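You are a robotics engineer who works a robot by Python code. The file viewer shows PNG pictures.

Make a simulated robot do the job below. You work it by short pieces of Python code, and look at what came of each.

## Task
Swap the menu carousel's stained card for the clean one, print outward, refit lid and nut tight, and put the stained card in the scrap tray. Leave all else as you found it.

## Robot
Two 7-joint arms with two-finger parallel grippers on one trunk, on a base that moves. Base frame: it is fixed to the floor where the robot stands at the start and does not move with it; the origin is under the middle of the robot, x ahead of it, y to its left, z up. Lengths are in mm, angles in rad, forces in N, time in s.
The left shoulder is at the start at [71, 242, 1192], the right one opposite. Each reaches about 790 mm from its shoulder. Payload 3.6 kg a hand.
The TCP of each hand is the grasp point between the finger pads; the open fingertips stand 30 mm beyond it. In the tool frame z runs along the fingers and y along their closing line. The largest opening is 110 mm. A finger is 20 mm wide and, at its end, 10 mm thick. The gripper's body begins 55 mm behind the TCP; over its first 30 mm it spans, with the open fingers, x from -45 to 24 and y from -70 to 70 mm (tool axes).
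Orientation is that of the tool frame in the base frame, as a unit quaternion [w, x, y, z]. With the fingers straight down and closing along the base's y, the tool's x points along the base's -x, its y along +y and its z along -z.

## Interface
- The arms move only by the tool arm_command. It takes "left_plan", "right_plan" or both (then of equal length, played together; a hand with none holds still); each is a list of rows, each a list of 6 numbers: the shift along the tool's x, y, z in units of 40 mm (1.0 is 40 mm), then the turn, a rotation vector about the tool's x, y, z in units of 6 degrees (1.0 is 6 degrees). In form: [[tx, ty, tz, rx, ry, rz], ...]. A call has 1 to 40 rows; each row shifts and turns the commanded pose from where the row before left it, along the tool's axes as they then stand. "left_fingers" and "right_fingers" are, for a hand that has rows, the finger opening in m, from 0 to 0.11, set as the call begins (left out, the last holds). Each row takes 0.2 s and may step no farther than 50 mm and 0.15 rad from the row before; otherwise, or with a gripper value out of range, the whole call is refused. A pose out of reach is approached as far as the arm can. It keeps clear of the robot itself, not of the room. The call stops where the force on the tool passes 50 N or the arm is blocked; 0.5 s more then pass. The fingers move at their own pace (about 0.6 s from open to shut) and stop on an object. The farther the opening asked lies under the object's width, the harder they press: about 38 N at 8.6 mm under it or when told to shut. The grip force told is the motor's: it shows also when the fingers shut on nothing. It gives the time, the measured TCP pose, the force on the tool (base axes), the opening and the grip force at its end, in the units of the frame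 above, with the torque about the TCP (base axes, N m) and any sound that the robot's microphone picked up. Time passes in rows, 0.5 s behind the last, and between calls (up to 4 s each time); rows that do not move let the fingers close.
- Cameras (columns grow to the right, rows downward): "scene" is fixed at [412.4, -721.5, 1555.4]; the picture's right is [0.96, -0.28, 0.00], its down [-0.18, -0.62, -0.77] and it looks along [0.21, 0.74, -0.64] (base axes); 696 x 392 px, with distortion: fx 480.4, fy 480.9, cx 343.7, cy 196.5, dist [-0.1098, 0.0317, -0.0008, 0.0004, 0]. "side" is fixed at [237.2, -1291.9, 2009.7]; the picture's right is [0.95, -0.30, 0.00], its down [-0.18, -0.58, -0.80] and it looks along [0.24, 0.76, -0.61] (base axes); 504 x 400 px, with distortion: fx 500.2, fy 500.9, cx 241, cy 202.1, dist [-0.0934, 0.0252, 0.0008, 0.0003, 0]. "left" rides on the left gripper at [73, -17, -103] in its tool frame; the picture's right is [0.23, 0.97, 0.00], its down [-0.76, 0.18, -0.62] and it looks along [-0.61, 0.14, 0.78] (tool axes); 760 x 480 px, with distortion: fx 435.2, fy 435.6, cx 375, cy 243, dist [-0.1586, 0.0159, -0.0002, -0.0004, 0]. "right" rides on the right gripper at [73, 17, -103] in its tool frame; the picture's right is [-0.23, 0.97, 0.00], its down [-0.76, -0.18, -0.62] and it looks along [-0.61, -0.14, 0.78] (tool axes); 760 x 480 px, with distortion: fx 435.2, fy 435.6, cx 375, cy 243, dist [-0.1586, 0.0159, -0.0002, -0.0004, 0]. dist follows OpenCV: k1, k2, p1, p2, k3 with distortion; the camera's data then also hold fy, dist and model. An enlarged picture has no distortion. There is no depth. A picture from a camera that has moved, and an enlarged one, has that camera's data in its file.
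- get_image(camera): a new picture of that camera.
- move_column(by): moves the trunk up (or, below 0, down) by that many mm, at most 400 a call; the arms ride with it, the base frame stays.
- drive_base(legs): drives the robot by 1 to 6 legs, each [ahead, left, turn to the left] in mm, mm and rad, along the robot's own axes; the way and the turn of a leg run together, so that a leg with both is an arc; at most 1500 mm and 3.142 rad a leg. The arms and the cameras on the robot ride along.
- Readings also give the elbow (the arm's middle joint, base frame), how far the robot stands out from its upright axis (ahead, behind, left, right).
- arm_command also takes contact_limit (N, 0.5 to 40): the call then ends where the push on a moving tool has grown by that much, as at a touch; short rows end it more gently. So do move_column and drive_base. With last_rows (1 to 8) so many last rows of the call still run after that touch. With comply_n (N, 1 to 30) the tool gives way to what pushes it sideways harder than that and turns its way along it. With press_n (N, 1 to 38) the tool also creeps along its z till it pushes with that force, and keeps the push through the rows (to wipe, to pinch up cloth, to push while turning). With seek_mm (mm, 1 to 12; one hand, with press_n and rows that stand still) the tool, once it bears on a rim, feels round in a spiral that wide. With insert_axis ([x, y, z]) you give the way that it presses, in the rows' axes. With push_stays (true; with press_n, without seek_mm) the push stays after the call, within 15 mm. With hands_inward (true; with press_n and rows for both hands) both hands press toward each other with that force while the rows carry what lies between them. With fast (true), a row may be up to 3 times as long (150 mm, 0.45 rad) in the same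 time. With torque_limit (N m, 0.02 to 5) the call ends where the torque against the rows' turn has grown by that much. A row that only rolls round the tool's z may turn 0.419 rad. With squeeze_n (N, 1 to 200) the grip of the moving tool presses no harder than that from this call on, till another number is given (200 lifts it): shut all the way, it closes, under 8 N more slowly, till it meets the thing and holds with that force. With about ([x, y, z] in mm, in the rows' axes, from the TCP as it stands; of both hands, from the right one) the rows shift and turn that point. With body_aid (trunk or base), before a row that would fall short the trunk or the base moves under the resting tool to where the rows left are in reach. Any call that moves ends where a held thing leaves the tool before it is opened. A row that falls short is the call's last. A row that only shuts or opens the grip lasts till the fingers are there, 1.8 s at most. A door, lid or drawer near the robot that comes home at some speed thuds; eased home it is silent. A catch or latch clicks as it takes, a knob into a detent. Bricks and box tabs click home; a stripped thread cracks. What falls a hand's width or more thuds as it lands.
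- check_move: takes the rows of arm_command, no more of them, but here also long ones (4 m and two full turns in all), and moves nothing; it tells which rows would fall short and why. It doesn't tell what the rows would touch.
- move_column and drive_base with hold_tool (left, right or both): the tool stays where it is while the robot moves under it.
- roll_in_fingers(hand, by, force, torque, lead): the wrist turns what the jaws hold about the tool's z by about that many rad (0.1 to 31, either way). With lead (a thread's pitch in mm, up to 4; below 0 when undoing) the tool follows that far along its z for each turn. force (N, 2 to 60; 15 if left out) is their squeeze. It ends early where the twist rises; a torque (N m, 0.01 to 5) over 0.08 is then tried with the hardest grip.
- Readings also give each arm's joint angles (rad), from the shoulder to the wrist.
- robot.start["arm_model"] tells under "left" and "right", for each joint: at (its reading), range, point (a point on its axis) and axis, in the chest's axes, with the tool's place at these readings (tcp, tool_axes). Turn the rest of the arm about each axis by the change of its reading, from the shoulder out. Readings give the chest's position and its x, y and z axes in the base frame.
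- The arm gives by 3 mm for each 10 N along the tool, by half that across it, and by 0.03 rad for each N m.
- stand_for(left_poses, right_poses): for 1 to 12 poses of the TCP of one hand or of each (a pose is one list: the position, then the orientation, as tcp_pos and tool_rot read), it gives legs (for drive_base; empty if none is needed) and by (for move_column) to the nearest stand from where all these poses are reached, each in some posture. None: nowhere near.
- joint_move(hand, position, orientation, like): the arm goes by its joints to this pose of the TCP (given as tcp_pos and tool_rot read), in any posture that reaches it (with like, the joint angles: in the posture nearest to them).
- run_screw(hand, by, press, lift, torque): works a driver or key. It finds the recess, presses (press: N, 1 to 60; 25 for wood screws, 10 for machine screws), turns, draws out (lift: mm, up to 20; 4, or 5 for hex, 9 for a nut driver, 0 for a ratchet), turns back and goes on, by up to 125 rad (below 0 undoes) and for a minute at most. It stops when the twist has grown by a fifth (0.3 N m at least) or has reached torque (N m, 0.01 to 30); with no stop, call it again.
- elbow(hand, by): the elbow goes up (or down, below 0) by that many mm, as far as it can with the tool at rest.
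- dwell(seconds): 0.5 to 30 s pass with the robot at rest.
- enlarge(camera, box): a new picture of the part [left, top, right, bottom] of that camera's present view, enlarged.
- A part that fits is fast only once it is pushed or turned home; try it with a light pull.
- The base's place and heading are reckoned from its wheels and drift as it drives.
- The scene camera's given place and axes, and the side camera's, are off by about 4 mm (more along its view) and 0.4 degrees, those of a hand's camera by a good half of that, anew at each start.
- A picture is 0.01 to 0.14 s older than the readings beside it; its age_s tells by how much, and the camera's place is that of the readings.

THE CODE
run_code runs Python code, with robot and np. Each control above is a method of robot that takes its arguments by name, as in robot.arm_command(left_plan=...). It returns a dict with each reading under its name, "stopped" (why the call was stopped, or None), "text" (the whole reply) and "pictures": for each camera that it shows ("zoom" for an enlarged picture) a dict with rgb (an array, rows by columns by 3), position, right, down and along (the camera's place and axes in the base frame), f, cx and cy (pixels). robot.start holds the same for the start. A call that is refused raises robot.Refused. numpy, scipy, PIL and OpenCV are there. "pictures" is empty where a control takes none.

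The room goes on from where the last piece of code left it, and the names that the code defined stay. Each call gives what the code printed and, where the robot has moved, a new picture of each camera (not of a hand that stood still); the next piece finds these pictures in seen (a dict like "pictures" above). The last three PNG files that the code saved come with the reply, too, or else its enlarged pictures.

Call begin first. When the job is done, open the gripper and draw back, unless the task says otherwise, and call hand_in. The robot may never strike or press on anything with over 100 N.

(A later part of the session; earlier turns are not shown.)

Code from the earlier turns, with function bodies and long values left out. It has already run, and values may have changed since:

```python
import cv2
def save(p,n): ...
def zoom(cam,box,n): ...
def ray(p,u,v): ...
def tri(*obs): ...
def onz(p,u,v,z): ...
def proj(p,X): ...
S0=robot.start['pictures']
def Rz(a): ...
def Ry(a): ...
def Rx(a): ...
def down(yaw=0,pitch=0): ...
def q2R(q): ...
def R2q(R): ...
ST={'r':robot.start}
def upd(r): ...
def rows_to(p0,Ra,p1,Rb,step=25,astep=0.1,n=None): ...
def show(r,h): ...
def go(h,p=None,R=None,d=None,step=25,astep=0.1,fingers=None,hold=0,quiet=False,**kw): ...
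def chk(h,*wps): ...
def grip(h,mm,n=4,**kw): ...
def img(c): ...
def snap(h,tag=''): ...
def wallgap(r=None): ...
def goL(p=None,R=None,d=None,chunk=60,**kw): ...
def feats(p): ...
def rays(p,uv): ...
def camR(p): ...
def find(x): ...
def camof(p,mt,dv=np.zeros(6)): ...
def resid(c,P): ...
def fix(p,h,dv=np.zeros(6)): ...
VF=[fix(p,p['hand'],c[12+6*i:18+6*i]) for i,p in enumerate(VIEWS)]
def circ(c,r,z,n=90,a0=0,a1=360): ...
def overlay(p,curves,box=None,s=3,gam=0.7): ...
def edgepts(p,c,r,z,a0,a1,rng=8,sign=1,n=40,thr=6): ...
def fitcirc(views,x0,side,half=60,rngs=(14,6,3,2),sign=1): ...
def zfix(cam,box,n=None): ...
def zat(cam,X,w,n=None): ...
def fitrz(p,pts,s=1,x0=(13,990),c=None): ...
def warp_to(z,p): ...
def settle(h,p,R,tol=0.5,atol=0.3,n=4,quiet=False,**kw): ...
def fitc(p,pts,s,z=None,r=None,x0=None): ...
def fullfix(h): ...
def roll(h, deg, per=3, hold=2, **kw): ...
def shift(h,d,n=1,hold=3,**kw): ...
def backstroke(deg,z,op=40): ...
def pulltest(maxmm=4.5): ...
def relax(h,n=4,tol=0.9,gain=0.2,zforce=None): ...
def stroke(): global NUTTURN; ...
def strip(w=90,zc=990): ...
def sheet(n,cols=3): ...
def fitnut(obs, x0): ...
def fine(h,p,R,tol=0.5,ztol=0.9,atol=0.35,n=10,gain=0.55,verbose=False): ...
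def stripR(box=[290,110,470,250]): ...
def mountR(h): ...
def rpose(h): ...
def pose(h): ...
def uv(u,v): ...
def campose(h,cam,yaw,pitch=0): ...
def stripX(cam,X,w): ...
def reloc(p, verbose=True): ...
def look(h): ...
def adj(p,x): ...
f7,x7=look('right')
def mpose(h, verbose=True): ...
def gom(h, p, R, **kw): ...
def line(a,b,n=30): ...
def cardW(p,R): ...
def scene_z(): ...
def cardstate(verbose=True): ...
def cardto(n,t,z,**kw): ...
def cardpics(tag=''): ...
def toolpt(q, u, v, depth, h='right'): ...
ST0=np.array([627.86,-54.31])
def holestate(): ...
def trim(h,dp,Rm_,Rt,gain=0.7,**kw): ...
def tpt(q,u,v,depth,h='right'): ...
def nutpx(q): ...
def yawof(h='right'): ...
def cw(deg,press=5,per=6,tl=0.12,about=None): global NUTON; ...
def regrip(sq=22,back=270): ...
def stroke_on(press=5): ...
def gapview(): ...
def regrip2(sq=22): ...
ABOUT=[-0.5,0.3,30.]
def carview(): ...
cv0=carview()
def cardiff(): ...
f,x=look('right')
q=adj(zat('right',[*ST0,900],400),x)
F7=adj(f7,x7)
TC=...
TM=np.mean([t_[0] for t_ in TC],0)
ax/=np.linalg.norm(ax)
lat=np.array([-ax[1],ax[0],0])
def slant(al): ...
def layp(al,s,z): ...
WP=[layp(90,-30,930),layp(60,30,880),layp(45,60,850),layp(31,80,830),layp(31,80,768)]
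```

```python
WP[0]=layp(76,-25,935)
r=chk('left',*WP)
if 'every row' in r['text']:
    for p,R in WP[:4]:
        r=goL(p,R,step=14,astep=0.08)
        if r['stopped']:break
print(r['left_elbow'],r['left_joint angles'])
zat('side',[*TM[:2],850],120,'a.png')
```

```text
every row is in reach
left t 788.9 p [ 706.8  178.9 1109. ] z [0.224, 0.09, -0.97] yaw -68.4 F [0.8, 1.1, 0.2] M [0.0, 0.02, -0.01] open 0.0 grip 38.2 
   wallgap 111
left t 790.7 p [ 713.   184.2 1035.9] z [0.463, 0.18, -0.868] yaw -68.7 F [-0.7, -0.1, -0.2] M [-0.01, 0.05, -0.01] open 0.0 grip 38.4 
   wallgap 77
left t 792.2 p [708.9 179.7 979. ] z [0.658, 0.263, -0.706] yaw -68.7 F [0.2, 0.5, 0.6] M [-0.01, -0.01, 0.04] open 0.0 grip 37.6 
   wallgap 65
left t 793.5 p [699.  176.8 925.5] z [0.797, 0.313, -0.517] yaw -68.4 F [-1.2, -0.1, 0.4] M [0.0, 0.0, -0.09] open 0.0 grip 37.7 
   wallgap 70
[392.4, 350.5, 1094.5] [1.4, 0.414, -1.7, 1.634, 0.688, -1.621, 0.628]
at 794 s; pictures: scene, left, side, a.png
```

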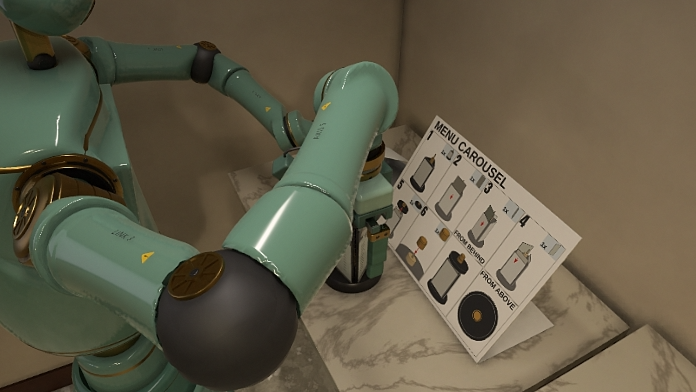

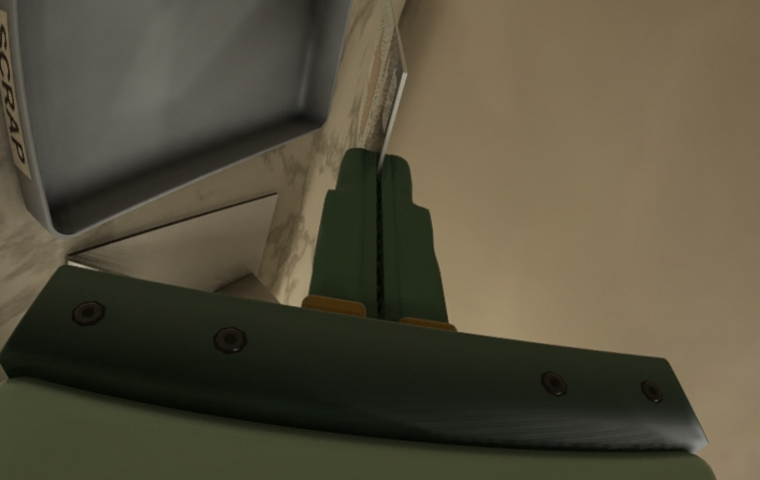

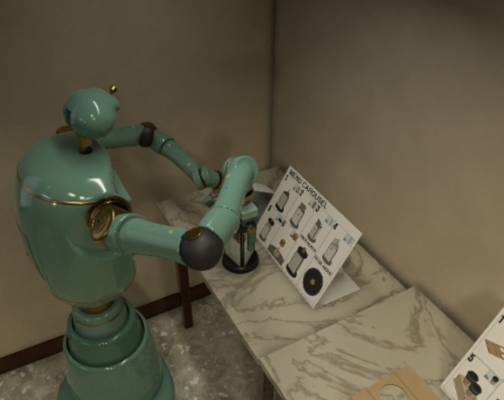

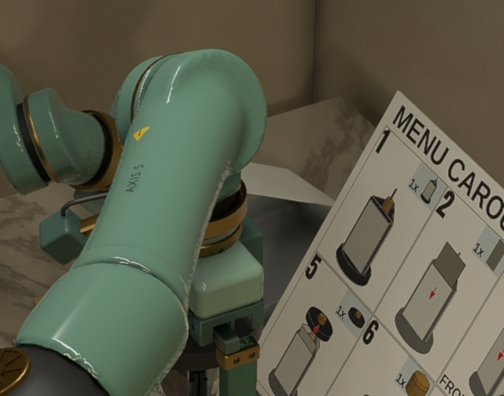

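```python
go('right',[680,-450,1080],down(10),step=20);print(ST['r']['right_elbow'])
p,R=layp(31,80,795)
r=goL(p,R,step=6,contact_limit=4)
zat('scene',[*(TM-ax*70)[:2],830],190,'a.png')
zat('side',[*(TM-ax*70)[:2],830],120,'b.png')
```

```text
right t 794.8 p [ 592.1 -326.5 1100.4] z [0.004, 0.002, -1.0] yaw 9.5 F [0.7, 1.1, -0.2] M [0.0, -0.04, 0.0] open 109.6 grip 0.0 
[378.1, -514.7, 1323.4]
left t 796.7 p [701.4 176.4 887.5] z [0.797, 0.313, -0.517] yaw -68.4 F [0.4, -0.1, 0.1] M [-0.03, 0.01, 0.03] open 0.0 grip 37.9 
   wallgap 81
at 797 s; pictures: scene, right, left, side, a.png, b.png
```

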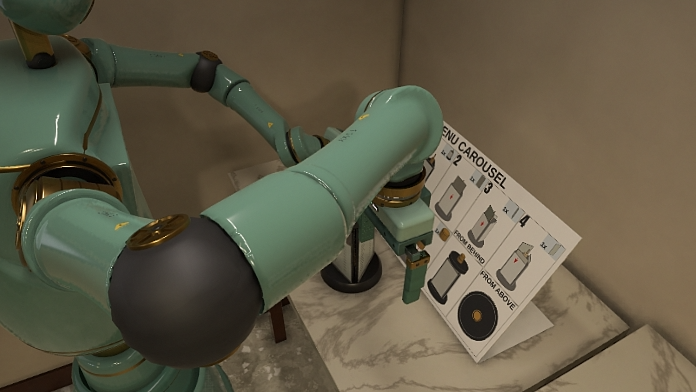

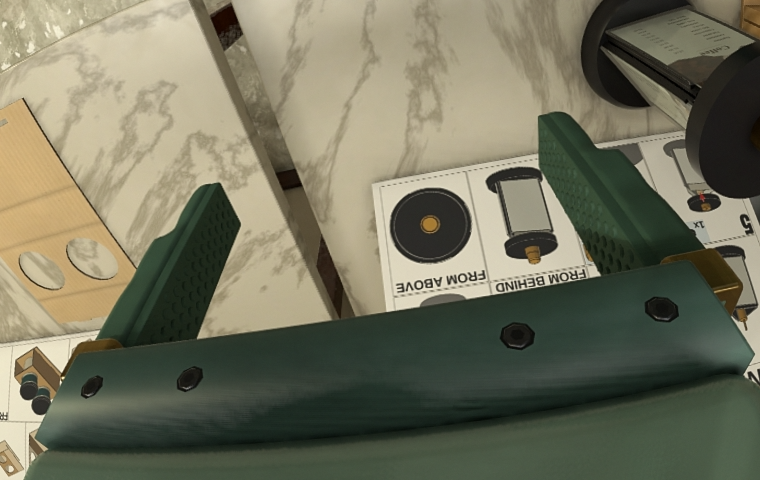

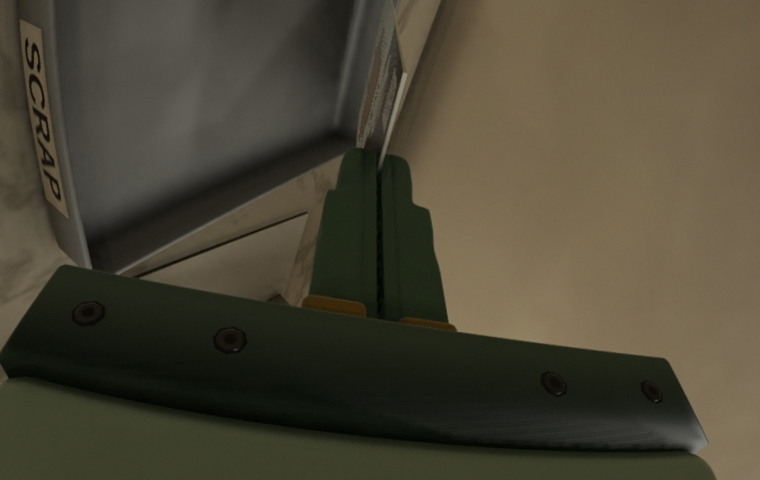

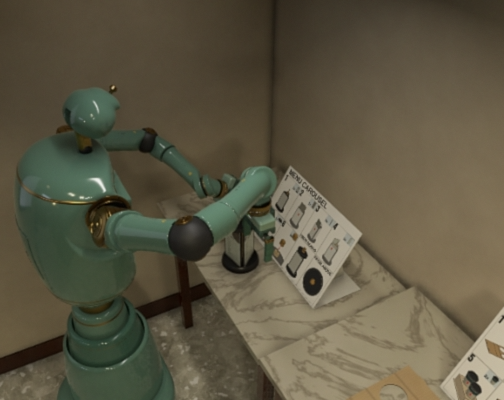

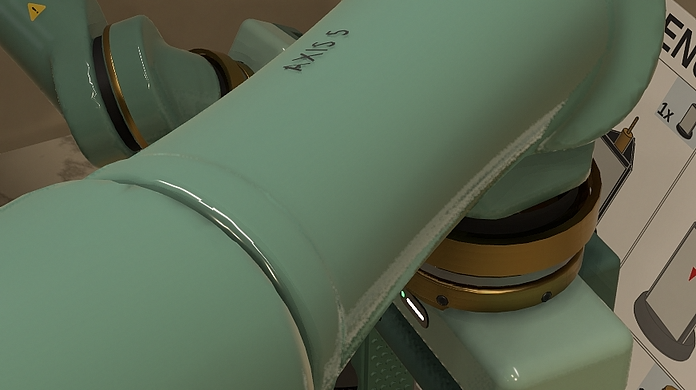

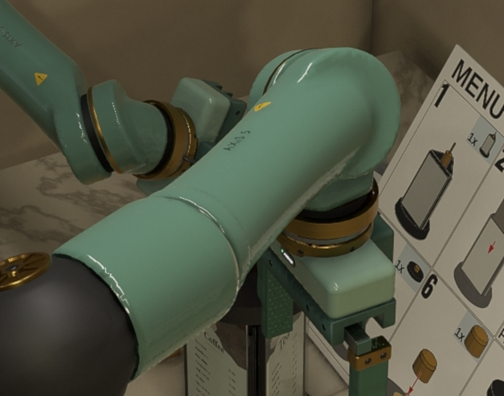

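```python
print(ST['r']['right_joint angles'],ST['r']['right_tcp_pos'])
chk('right',([680,-450,1080],down(10)))
r=chk('right',([620,-380,1020],down(-20)),([630,-430,930],down(-30)))
if 'every row' in r['text']:
    r=go('right',[620,-380,1020],down(-20),step=15);print(r['text'].split('\n')[14:])
    r=go('right',[630,-430,930],down(-30),step=15)
zat('scene',[*(TM-ax*70)[:2],830],190,'a.png')
zat('side',[*(TM-ax*70)[:2],830],120,'b.png')
```

```text
[2.768, 1.079, -2.553, 1.967, -1.695, 1.709, -3.011] [591.7, -326.2, 1100.6]
right hand would fall short: row 1, 2, 3 (row 1: joint 3, 7 at its end (1 is at the shoulder); short by 49.0 mm and 0.0 rad; another posture of the arm reaches the last pose; with body_aid the robot looks for a place from which the rows are in reach)
every row is in reach
right t 798.7 p [ 620.3 -378.2 1021.8] z [-0.0, -0.002, -1.0] yaw -20.3 F [1.0, -0.7, 0.5] M [0.01, 0.02, 0.0] open 109.6 grip 0.1 
['right_grip_force: 0.1', 'right_joint angles: [2.347, 1.272, -2.258, 1.85, -1.96, 1.747, -2.63]', 'right_elbow: [382.4, -536.7, 1242.9]', "right joints allow a turn about the tool's z of: [5.76, -0.349]", 'trunk travel left (down, up): [-308.0, 455.0]', 'robot x, y, heading: [110.5, -48.8, 0.187]', 'stands out: [655.0, 309.0, 398.0, 604.0]', 'chest position: [162.2, -40.7, 1191.6]', 'chest axes: [[0.9719, 0.187, -0.1429], [-0.189, 0.982, 0.0001], [0.1403, 0.0269, 0.9897]]', 'stops so far: 1']
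right t 800.7 p [ 629.7 -431.7  929.1] z [-0.001, -0.002, -1.0] yaw -29.9 F [-0.2, -0.4, -0.6] M [0.01, -0.01, 0.0] open 109.6 grip 0.0
at 801 s; pictures: scene, right, side, a.png, b.png
```

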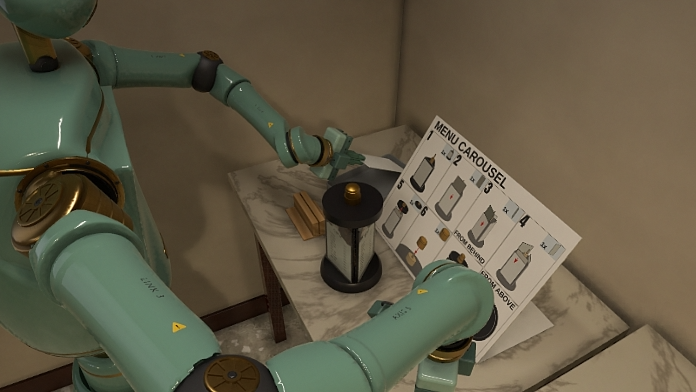

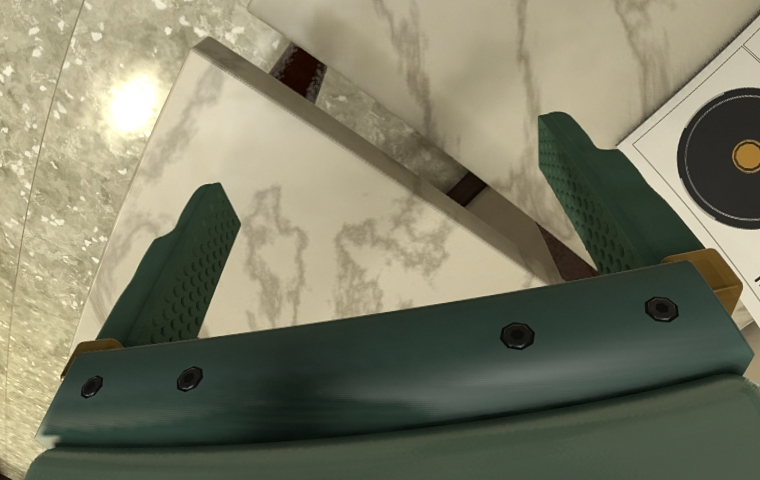

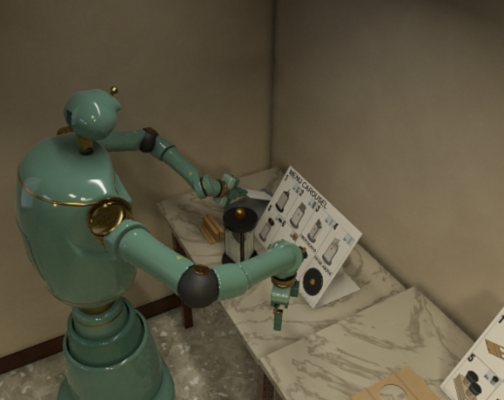

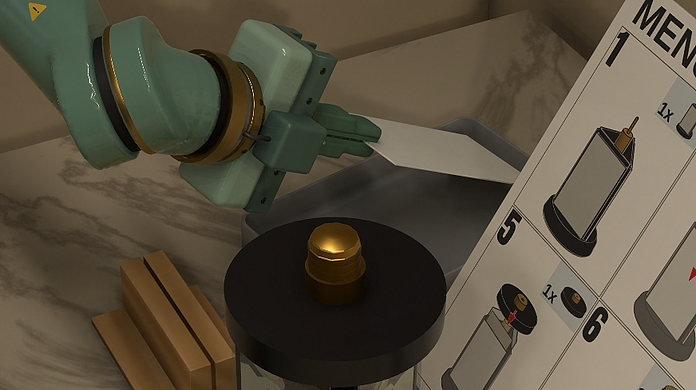

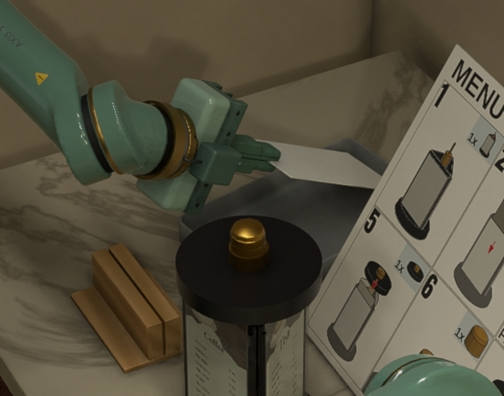

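```python
r=shift('left',[0,0,-18],n=8,contact_limit=2.5)
for k in range(10):
    r=shift('left',[0,0,-1.5])
    p,R=pose('left');tipz=(p+R[:,2]*181)[2];m=np.array(r['left_moment'])@lat;print('   tip z %.1f  M %.2f'%(tipz,m))
    if r['stopped'] or abs(m)>0.08 or np.linalg.norm(r['left_mean force'])>1.3 or tipz<764.5:break
zat('scene',[*(TM-ax*70)[:2],810],160,'a.png')
```

```text
left t 803.0 p [702.5 175.6 869.8] z [0.797, 0.313, -0.517] yaw -68.4 F [-1.1, 0.1, 0.2] M [-0.02, 0.03, -0.02] open 0.0 grip 38.2 
     meanF [0.03, 0.19, -0.2]
left t 803.9 p [703.3 176.  868.1] z [0.797, 0.313, -0.517] yaw -68.4 F [1.0, 0.0, -0.3] M [-0.01, 0.05, -0.01] open 0.0 grip 37.6 
     meanF [0.19, 0.01, -0.02]
   tip z 774.8  M 0.05
left t 804.8 p [702.8 176.  866. ] z [0.797, 0.313, -0.517] yaw -68.4 F [0.1, -0.4, -0.4] M [0.0, 0.02, 0.03] open 0.0 grip 37.5 
     meanF [0.06, 0.06, -0.03]
   tip z 772.3  M 0.02
left t 805.7 p [702.5 176.8 865.6] z [0.797, 0.313, -0.517] yaw -68.4 F [0.8, -0.5, 0.5] M [0.0, 0.01, 0.02] open 0.0 grip 37.9 
     meanF [0.34, 0.26, -0.23]
   tip z 771.5  M 0.01
left t 806.6 p [702.4 177.4 862.6] z [0.797, 0.313, -0.517] yaw -68.4 F [0.0, 0.0, -0.6] M [-0.02, 0.03, 0.0] open 0.0 grip 37.9 
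     meanF [-0.01, -0.06, -0.27]
   tip z 768.8  M 0.04
left t 807.5 p [703.  176.8 862.1] z [0.797, 0.313, -0.517] yaw -68.4 F [-0.3, 0.9, -0.3] M [-0.01, 0.03, 0.01] open 0.0 grip 37.9 
     meanF [0.16, -0.28, -0.4]
   tip z 768.3  M 0.03
left t 808.4 p [701.3 177.5 859.1] z [0.797, 0.313, -0.517] yaw -68.4 F [-0.1, 1.0, 0.2] M [0.02, 0.03, -0.01] open 0.0 grip 37.5 
     meanF [0.03, 0.0, -0.13]
   tip z 766.8  M 0.02
left t 809.3 p [702.6 175.2 858.9] z [0.801, 0.312, -0.511] yaw -68.6 F [0.2, 0.0, 0.2] M [0.04, -0.08, 0.01] open 0.0 grip 37.6 
     meanF [-0.13, -0.47, 0.33]
   tip z 764.9  M -0.09
at 809 s; pictures: scene, left, side, a.png
```

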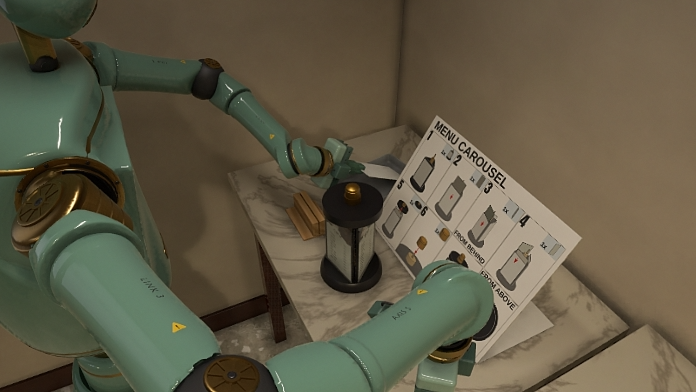

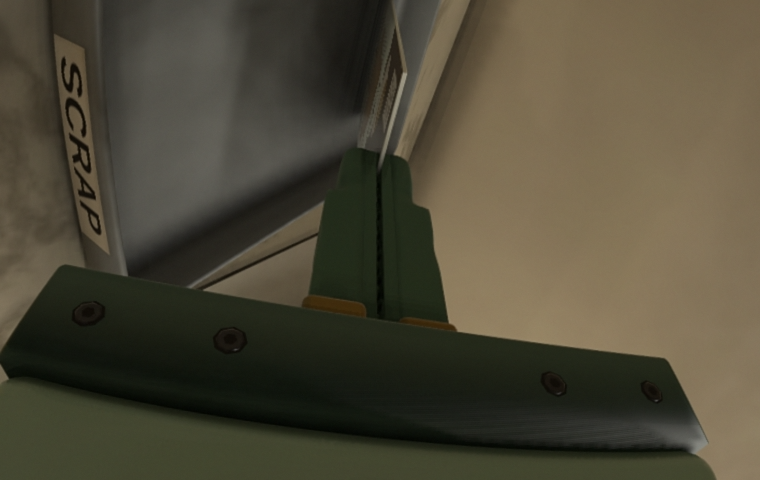

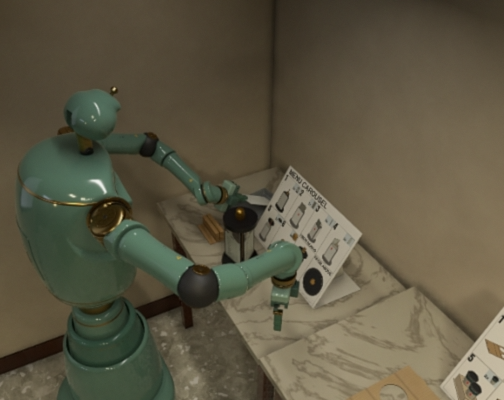

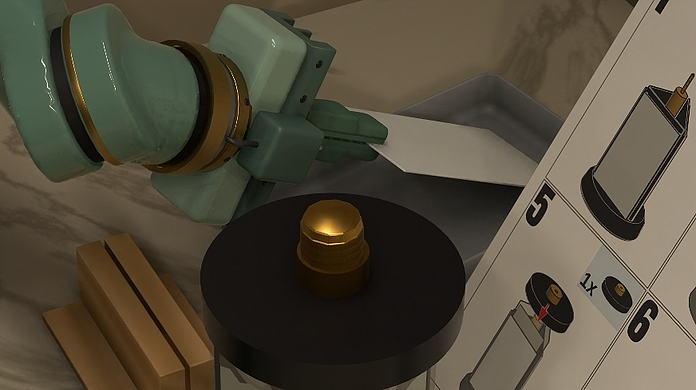

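```python
ims=[]
for o in (8,22,38,54,70,86):
    r=grip('left',o,2,squeeze_n=200)
    if o in (22,54,86):
        q=zat('scene',[*(TM-ax*50)[:2],810],150);ims.append(cv2.resize(q['rgb'],(456,257)))
    if r['stopped'] or np.linalg.norm(r['left_ft_force'])>3.5:break
p,R=pose('left')
r=shift('left',-R[:,2]*24,n=12,contact_limit=4)
q=zat('scene',[*(TM-ax*50)[:2],810],150);ims.append(cv2.resize(q['rgb'],(456,257)))
sheet('a.png',2)
```

```text
left t 810.1 p [702.4 175.2 858.5] z [0.799, 0.31, -0.515] yaw -68.3 F [0.2, 0.1, -0.4] M [-0.02, -0.02, 0.0] open 8.3 grip 0.1 
left t 810.9 p [703.  175.2 859. ] z [0.798, 0.314, -0.514] yaw -68.2 F [-0.7, 0.0, 1.1] M [-0.02, -0.02, -0.02] open 21.9 grip 0.0 
left t 811.7 p [702.5 175.4 858.4] z [0.799, 0.31, -0.515] yaw -68.3 F [0.0, -0.5, -0.5] M [0.0, 0.01, 0.02] open 38.0 grip 0.0 
left t 812.5 p [703.  175.4 858.8] z [0.798, 0.313, -0.516] yaw -68.2 F [0.7, 0.0, 0.4] M [0.03, -0.04, 0.02] open 54.1 grip 0.1 
left t 813.3 p [703.  175.5 858.6] z [0.798, 0.313, -0.516] yaw -68.2 F [0.2, 0.5, 0.2] M [-0.03, 0.05, 0.01] open 70.6 grip 0.1 
left t 814.1 p [702.6 175.7 859.1] z [0.798, 0.313, -0.516] yaw -68.2 F [0.3, 0.0, 0.1] M [0.0, 0.01, 0.01] open 86.0 grip 0.1 
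left t 817.3 p [682.4 168.9 871. ] z [0.797, 0.315, -0.515] yaw -68.3 F [-0.2, 0.2, 0.8] M [-0.02, 0.02, 0.03] open 86.0 grip 0.0 
     meanF [-0.29, 0.11, -0.38]
at 817 s; pictures: scene, left, side, a.png
```

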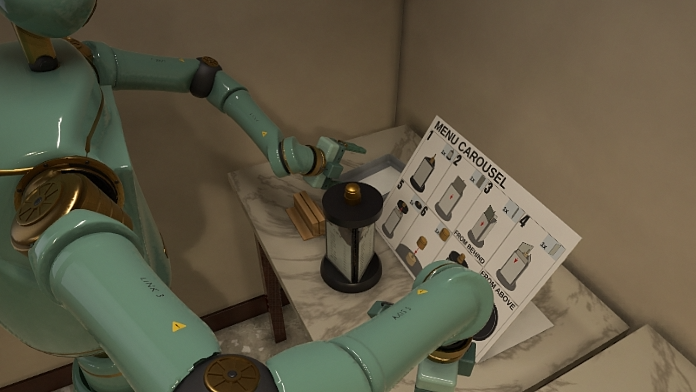

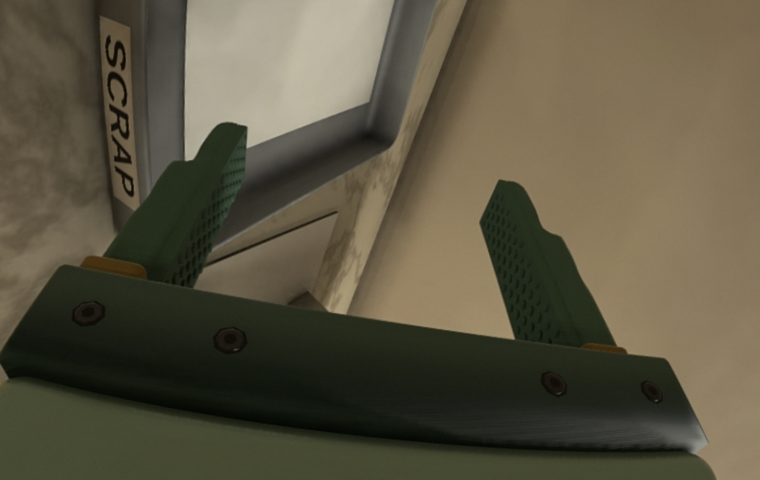

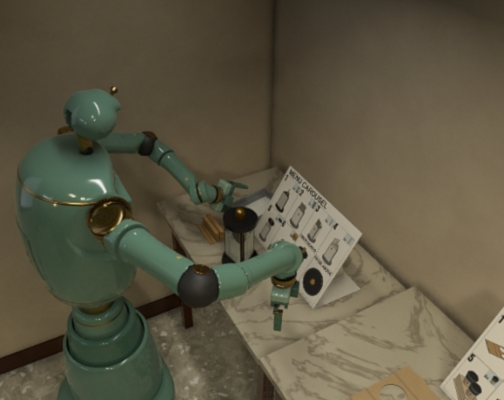

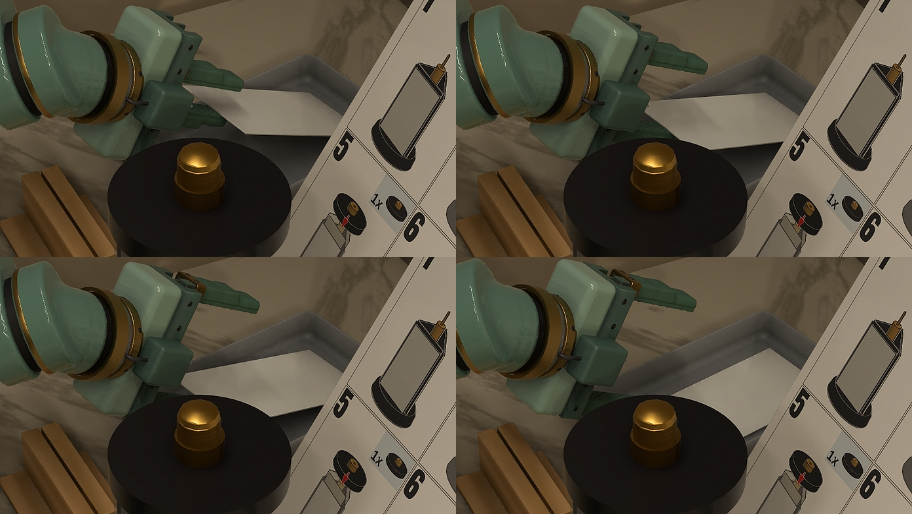

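```python
for p,R in [WP[3],WP[2],WP[1],(np.array([670,190,1130.]),down(-68.5,0))]:
    r=goL(p,R,step=14,astep=0.08)
    if r['stopped']:break
r=goL([660,200,1180],down(-68.5,0),fingers=110,hold=2)
f,x=look('left')
q=adj(zfix('left',[130,0,640,320]),x);save(q,'a.png')
zat('scene',[*ST0,880],260,'b.png')
S=img('scene');a=S0['scene']['rgb'][100:375,220:600];b=S['rgb'][100:375,220:600]
save(cv2.resize(np.hstack([a,b]),None,fx=1.8,fy=1.8,interpolation=cv2.INTER_CUBIC),'c.png')
print(r['text'])
```

```text
left t 818.6 p [700.3 177.2 925. ] z [0.797, 0.315, -0.515] yaw -68.3 F [0.3, -0.3, -0.2] M [0.0, 0.0, -0.04] open 86.0 grip 0.0 
   wallgap 69
left t 819.8 p [706.2 180.  979.2] z [0.659, 0.257, -0.707] yaw -68.6 F [0.3, 0.4, 0.4] M [-0.02, -0.01, 0.0] open 86.0 grip 0.1 
   wallgap 66
left t 821.2 p [ 715.7  182.7 1037.2] z [0.469, 0.186, -0.863] yaw -68.4 F [-0.1, 0.7, 0.4] M [0.02, 0.0, 0.01] open 86.0 grip 0.1 
   wallgap 80
left t 823.8 p [ 667.3  190.9 1127.8] z [0.006, 0.001, -1.0] yaw -68.4 F [0.2, -0.7, 0.0] M [0.01, -0.04, 0.01] open 86.0 grip 0.1 
   wallgap 101
left t 824.9 p [ 659.1  201.2 1180.7] z [-0.002, 0.001, -1.0] yaw -68.5 F [-0.7, 0.4, -0.1] M [0.02, -0.05, 0.0] open 110.2 grip 0.0 
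   wallgap 104
reloc 66 inl 55 [-0.64 -0.5  -2.54 -0.48 -1.8   0.76]
time_s: 824.9
left_tcp_pos: [659.1, 201.2, 1180.7]
left_tool_rot: [-0.001, 0.563, 0.827, 0.0]
left_ft_force: [-0.7, 0.4, -0.1]
left_mean force: [-0.52, 0.57, -0.05]
left_moment: [0.02, -0.05, 0.0]
left_opening: 110.2
left_grip_force: 0.0
left_joint angles: [2.019, 0.297, -1.489, 1.0, 2.632, -2.388, 0.257]
left_elbow: [415.3, 320.4, 1282.3]
right_tcp_pos: [629.9, -431.7, 929.1]
right_tool_rot: [0.001, 0.258, 0.966, -0.001]
right_ft_force: [0.6, -0.4, 0.3]
right_mean force: [-0.01, 0.24, -0.06]
right_moment: [0.03, 0.02, 0.01]
right_opening: 109.6
right_grip_force: 0.1
right_joint angles: [2.103, 1.328, -2.255, 1.716, -1.958, 1.491, -2.513]
right_elbow: [377.4, -546.5, 1208.8]
left joints allow a turn about the tool's z of: [3.665, -3.142]
trunk travel left (down, up): [-303.0, 460.0]
robot x, y, heading: [110.5, -48.8, 0.187]
stands out: [657.0, 309.0, 374.0, 605.0]
chest position: [163.4, -39.8, 1190.6]
chest axes: [[0.9717, 0.187, -0.1443], [-0.189, 0.982, 0.0001], [0.1417, 0.0271, 0.9895]]
stops so far: 1
at 825 s; pictures: scene, left, side, a.png, b.png, c.png
```

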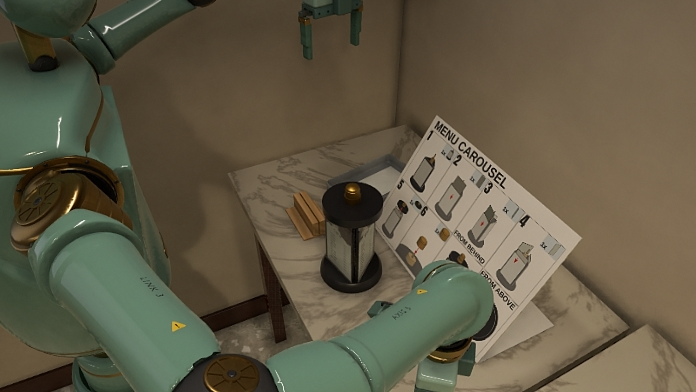

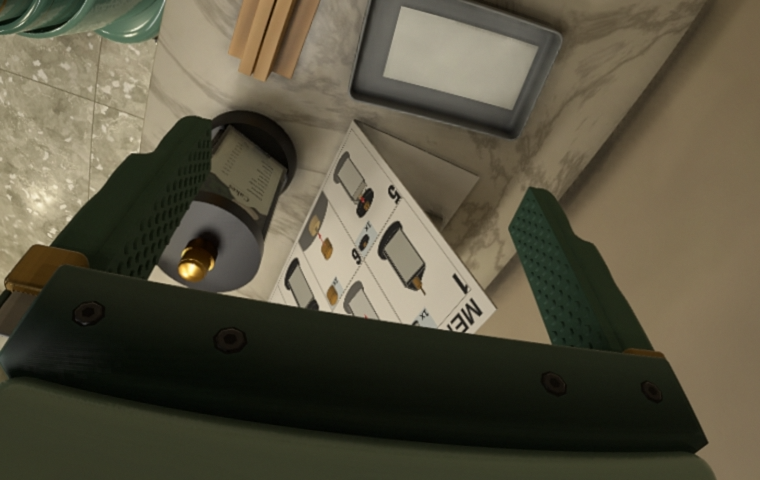

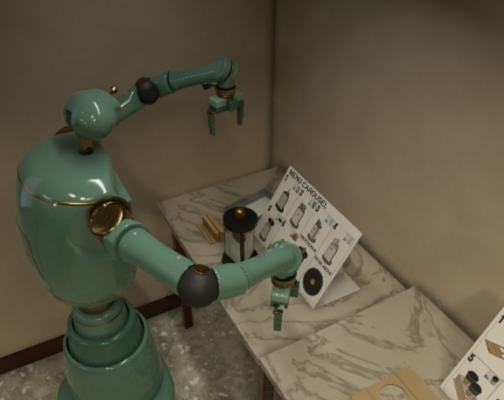

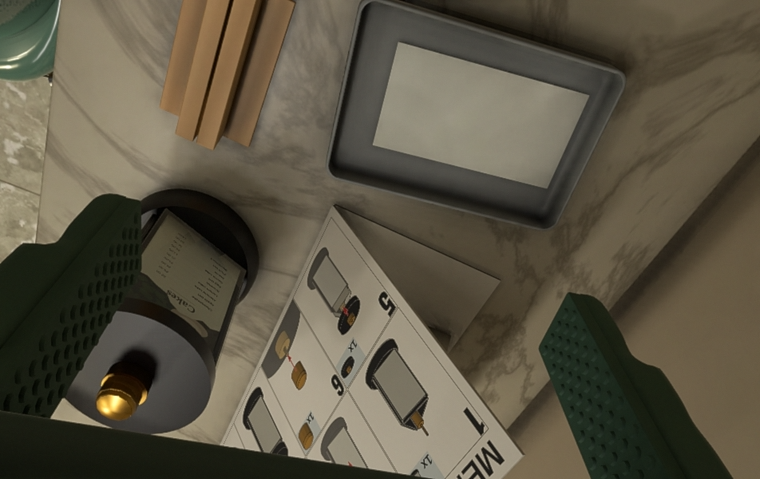

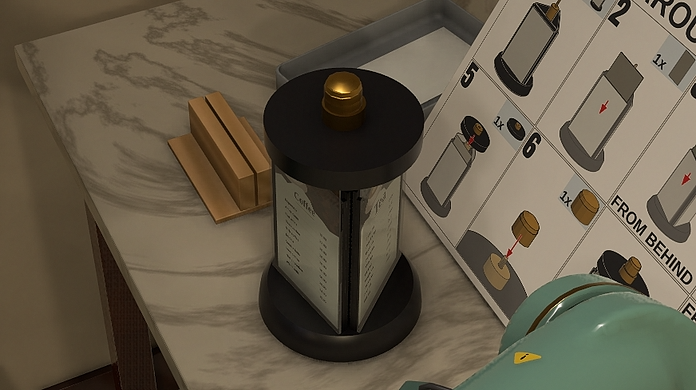

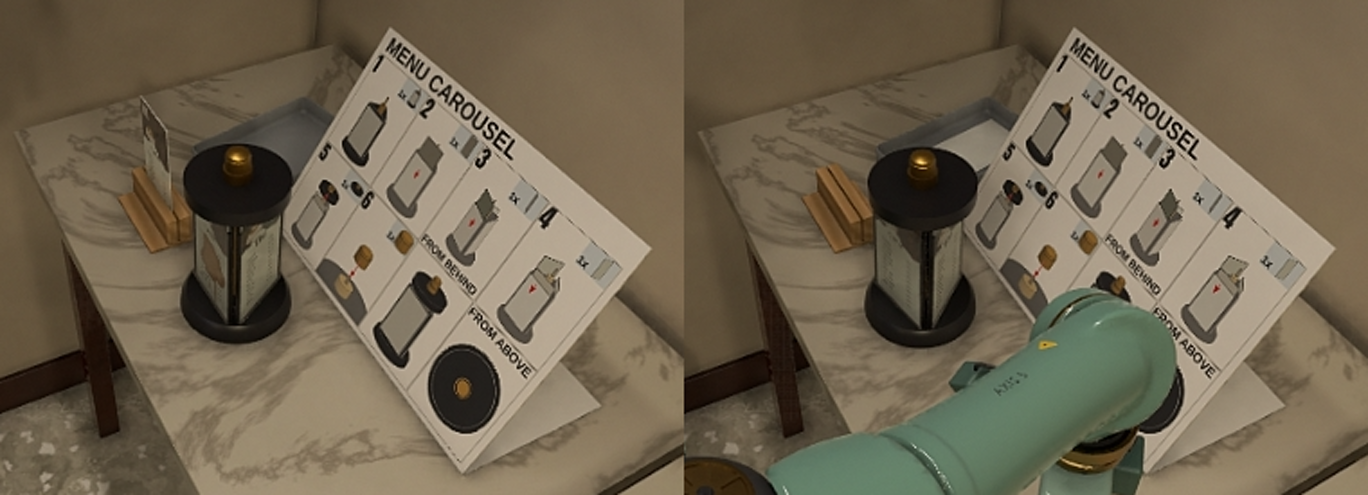

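Request:
hand_in()

```text
Handed in.
```

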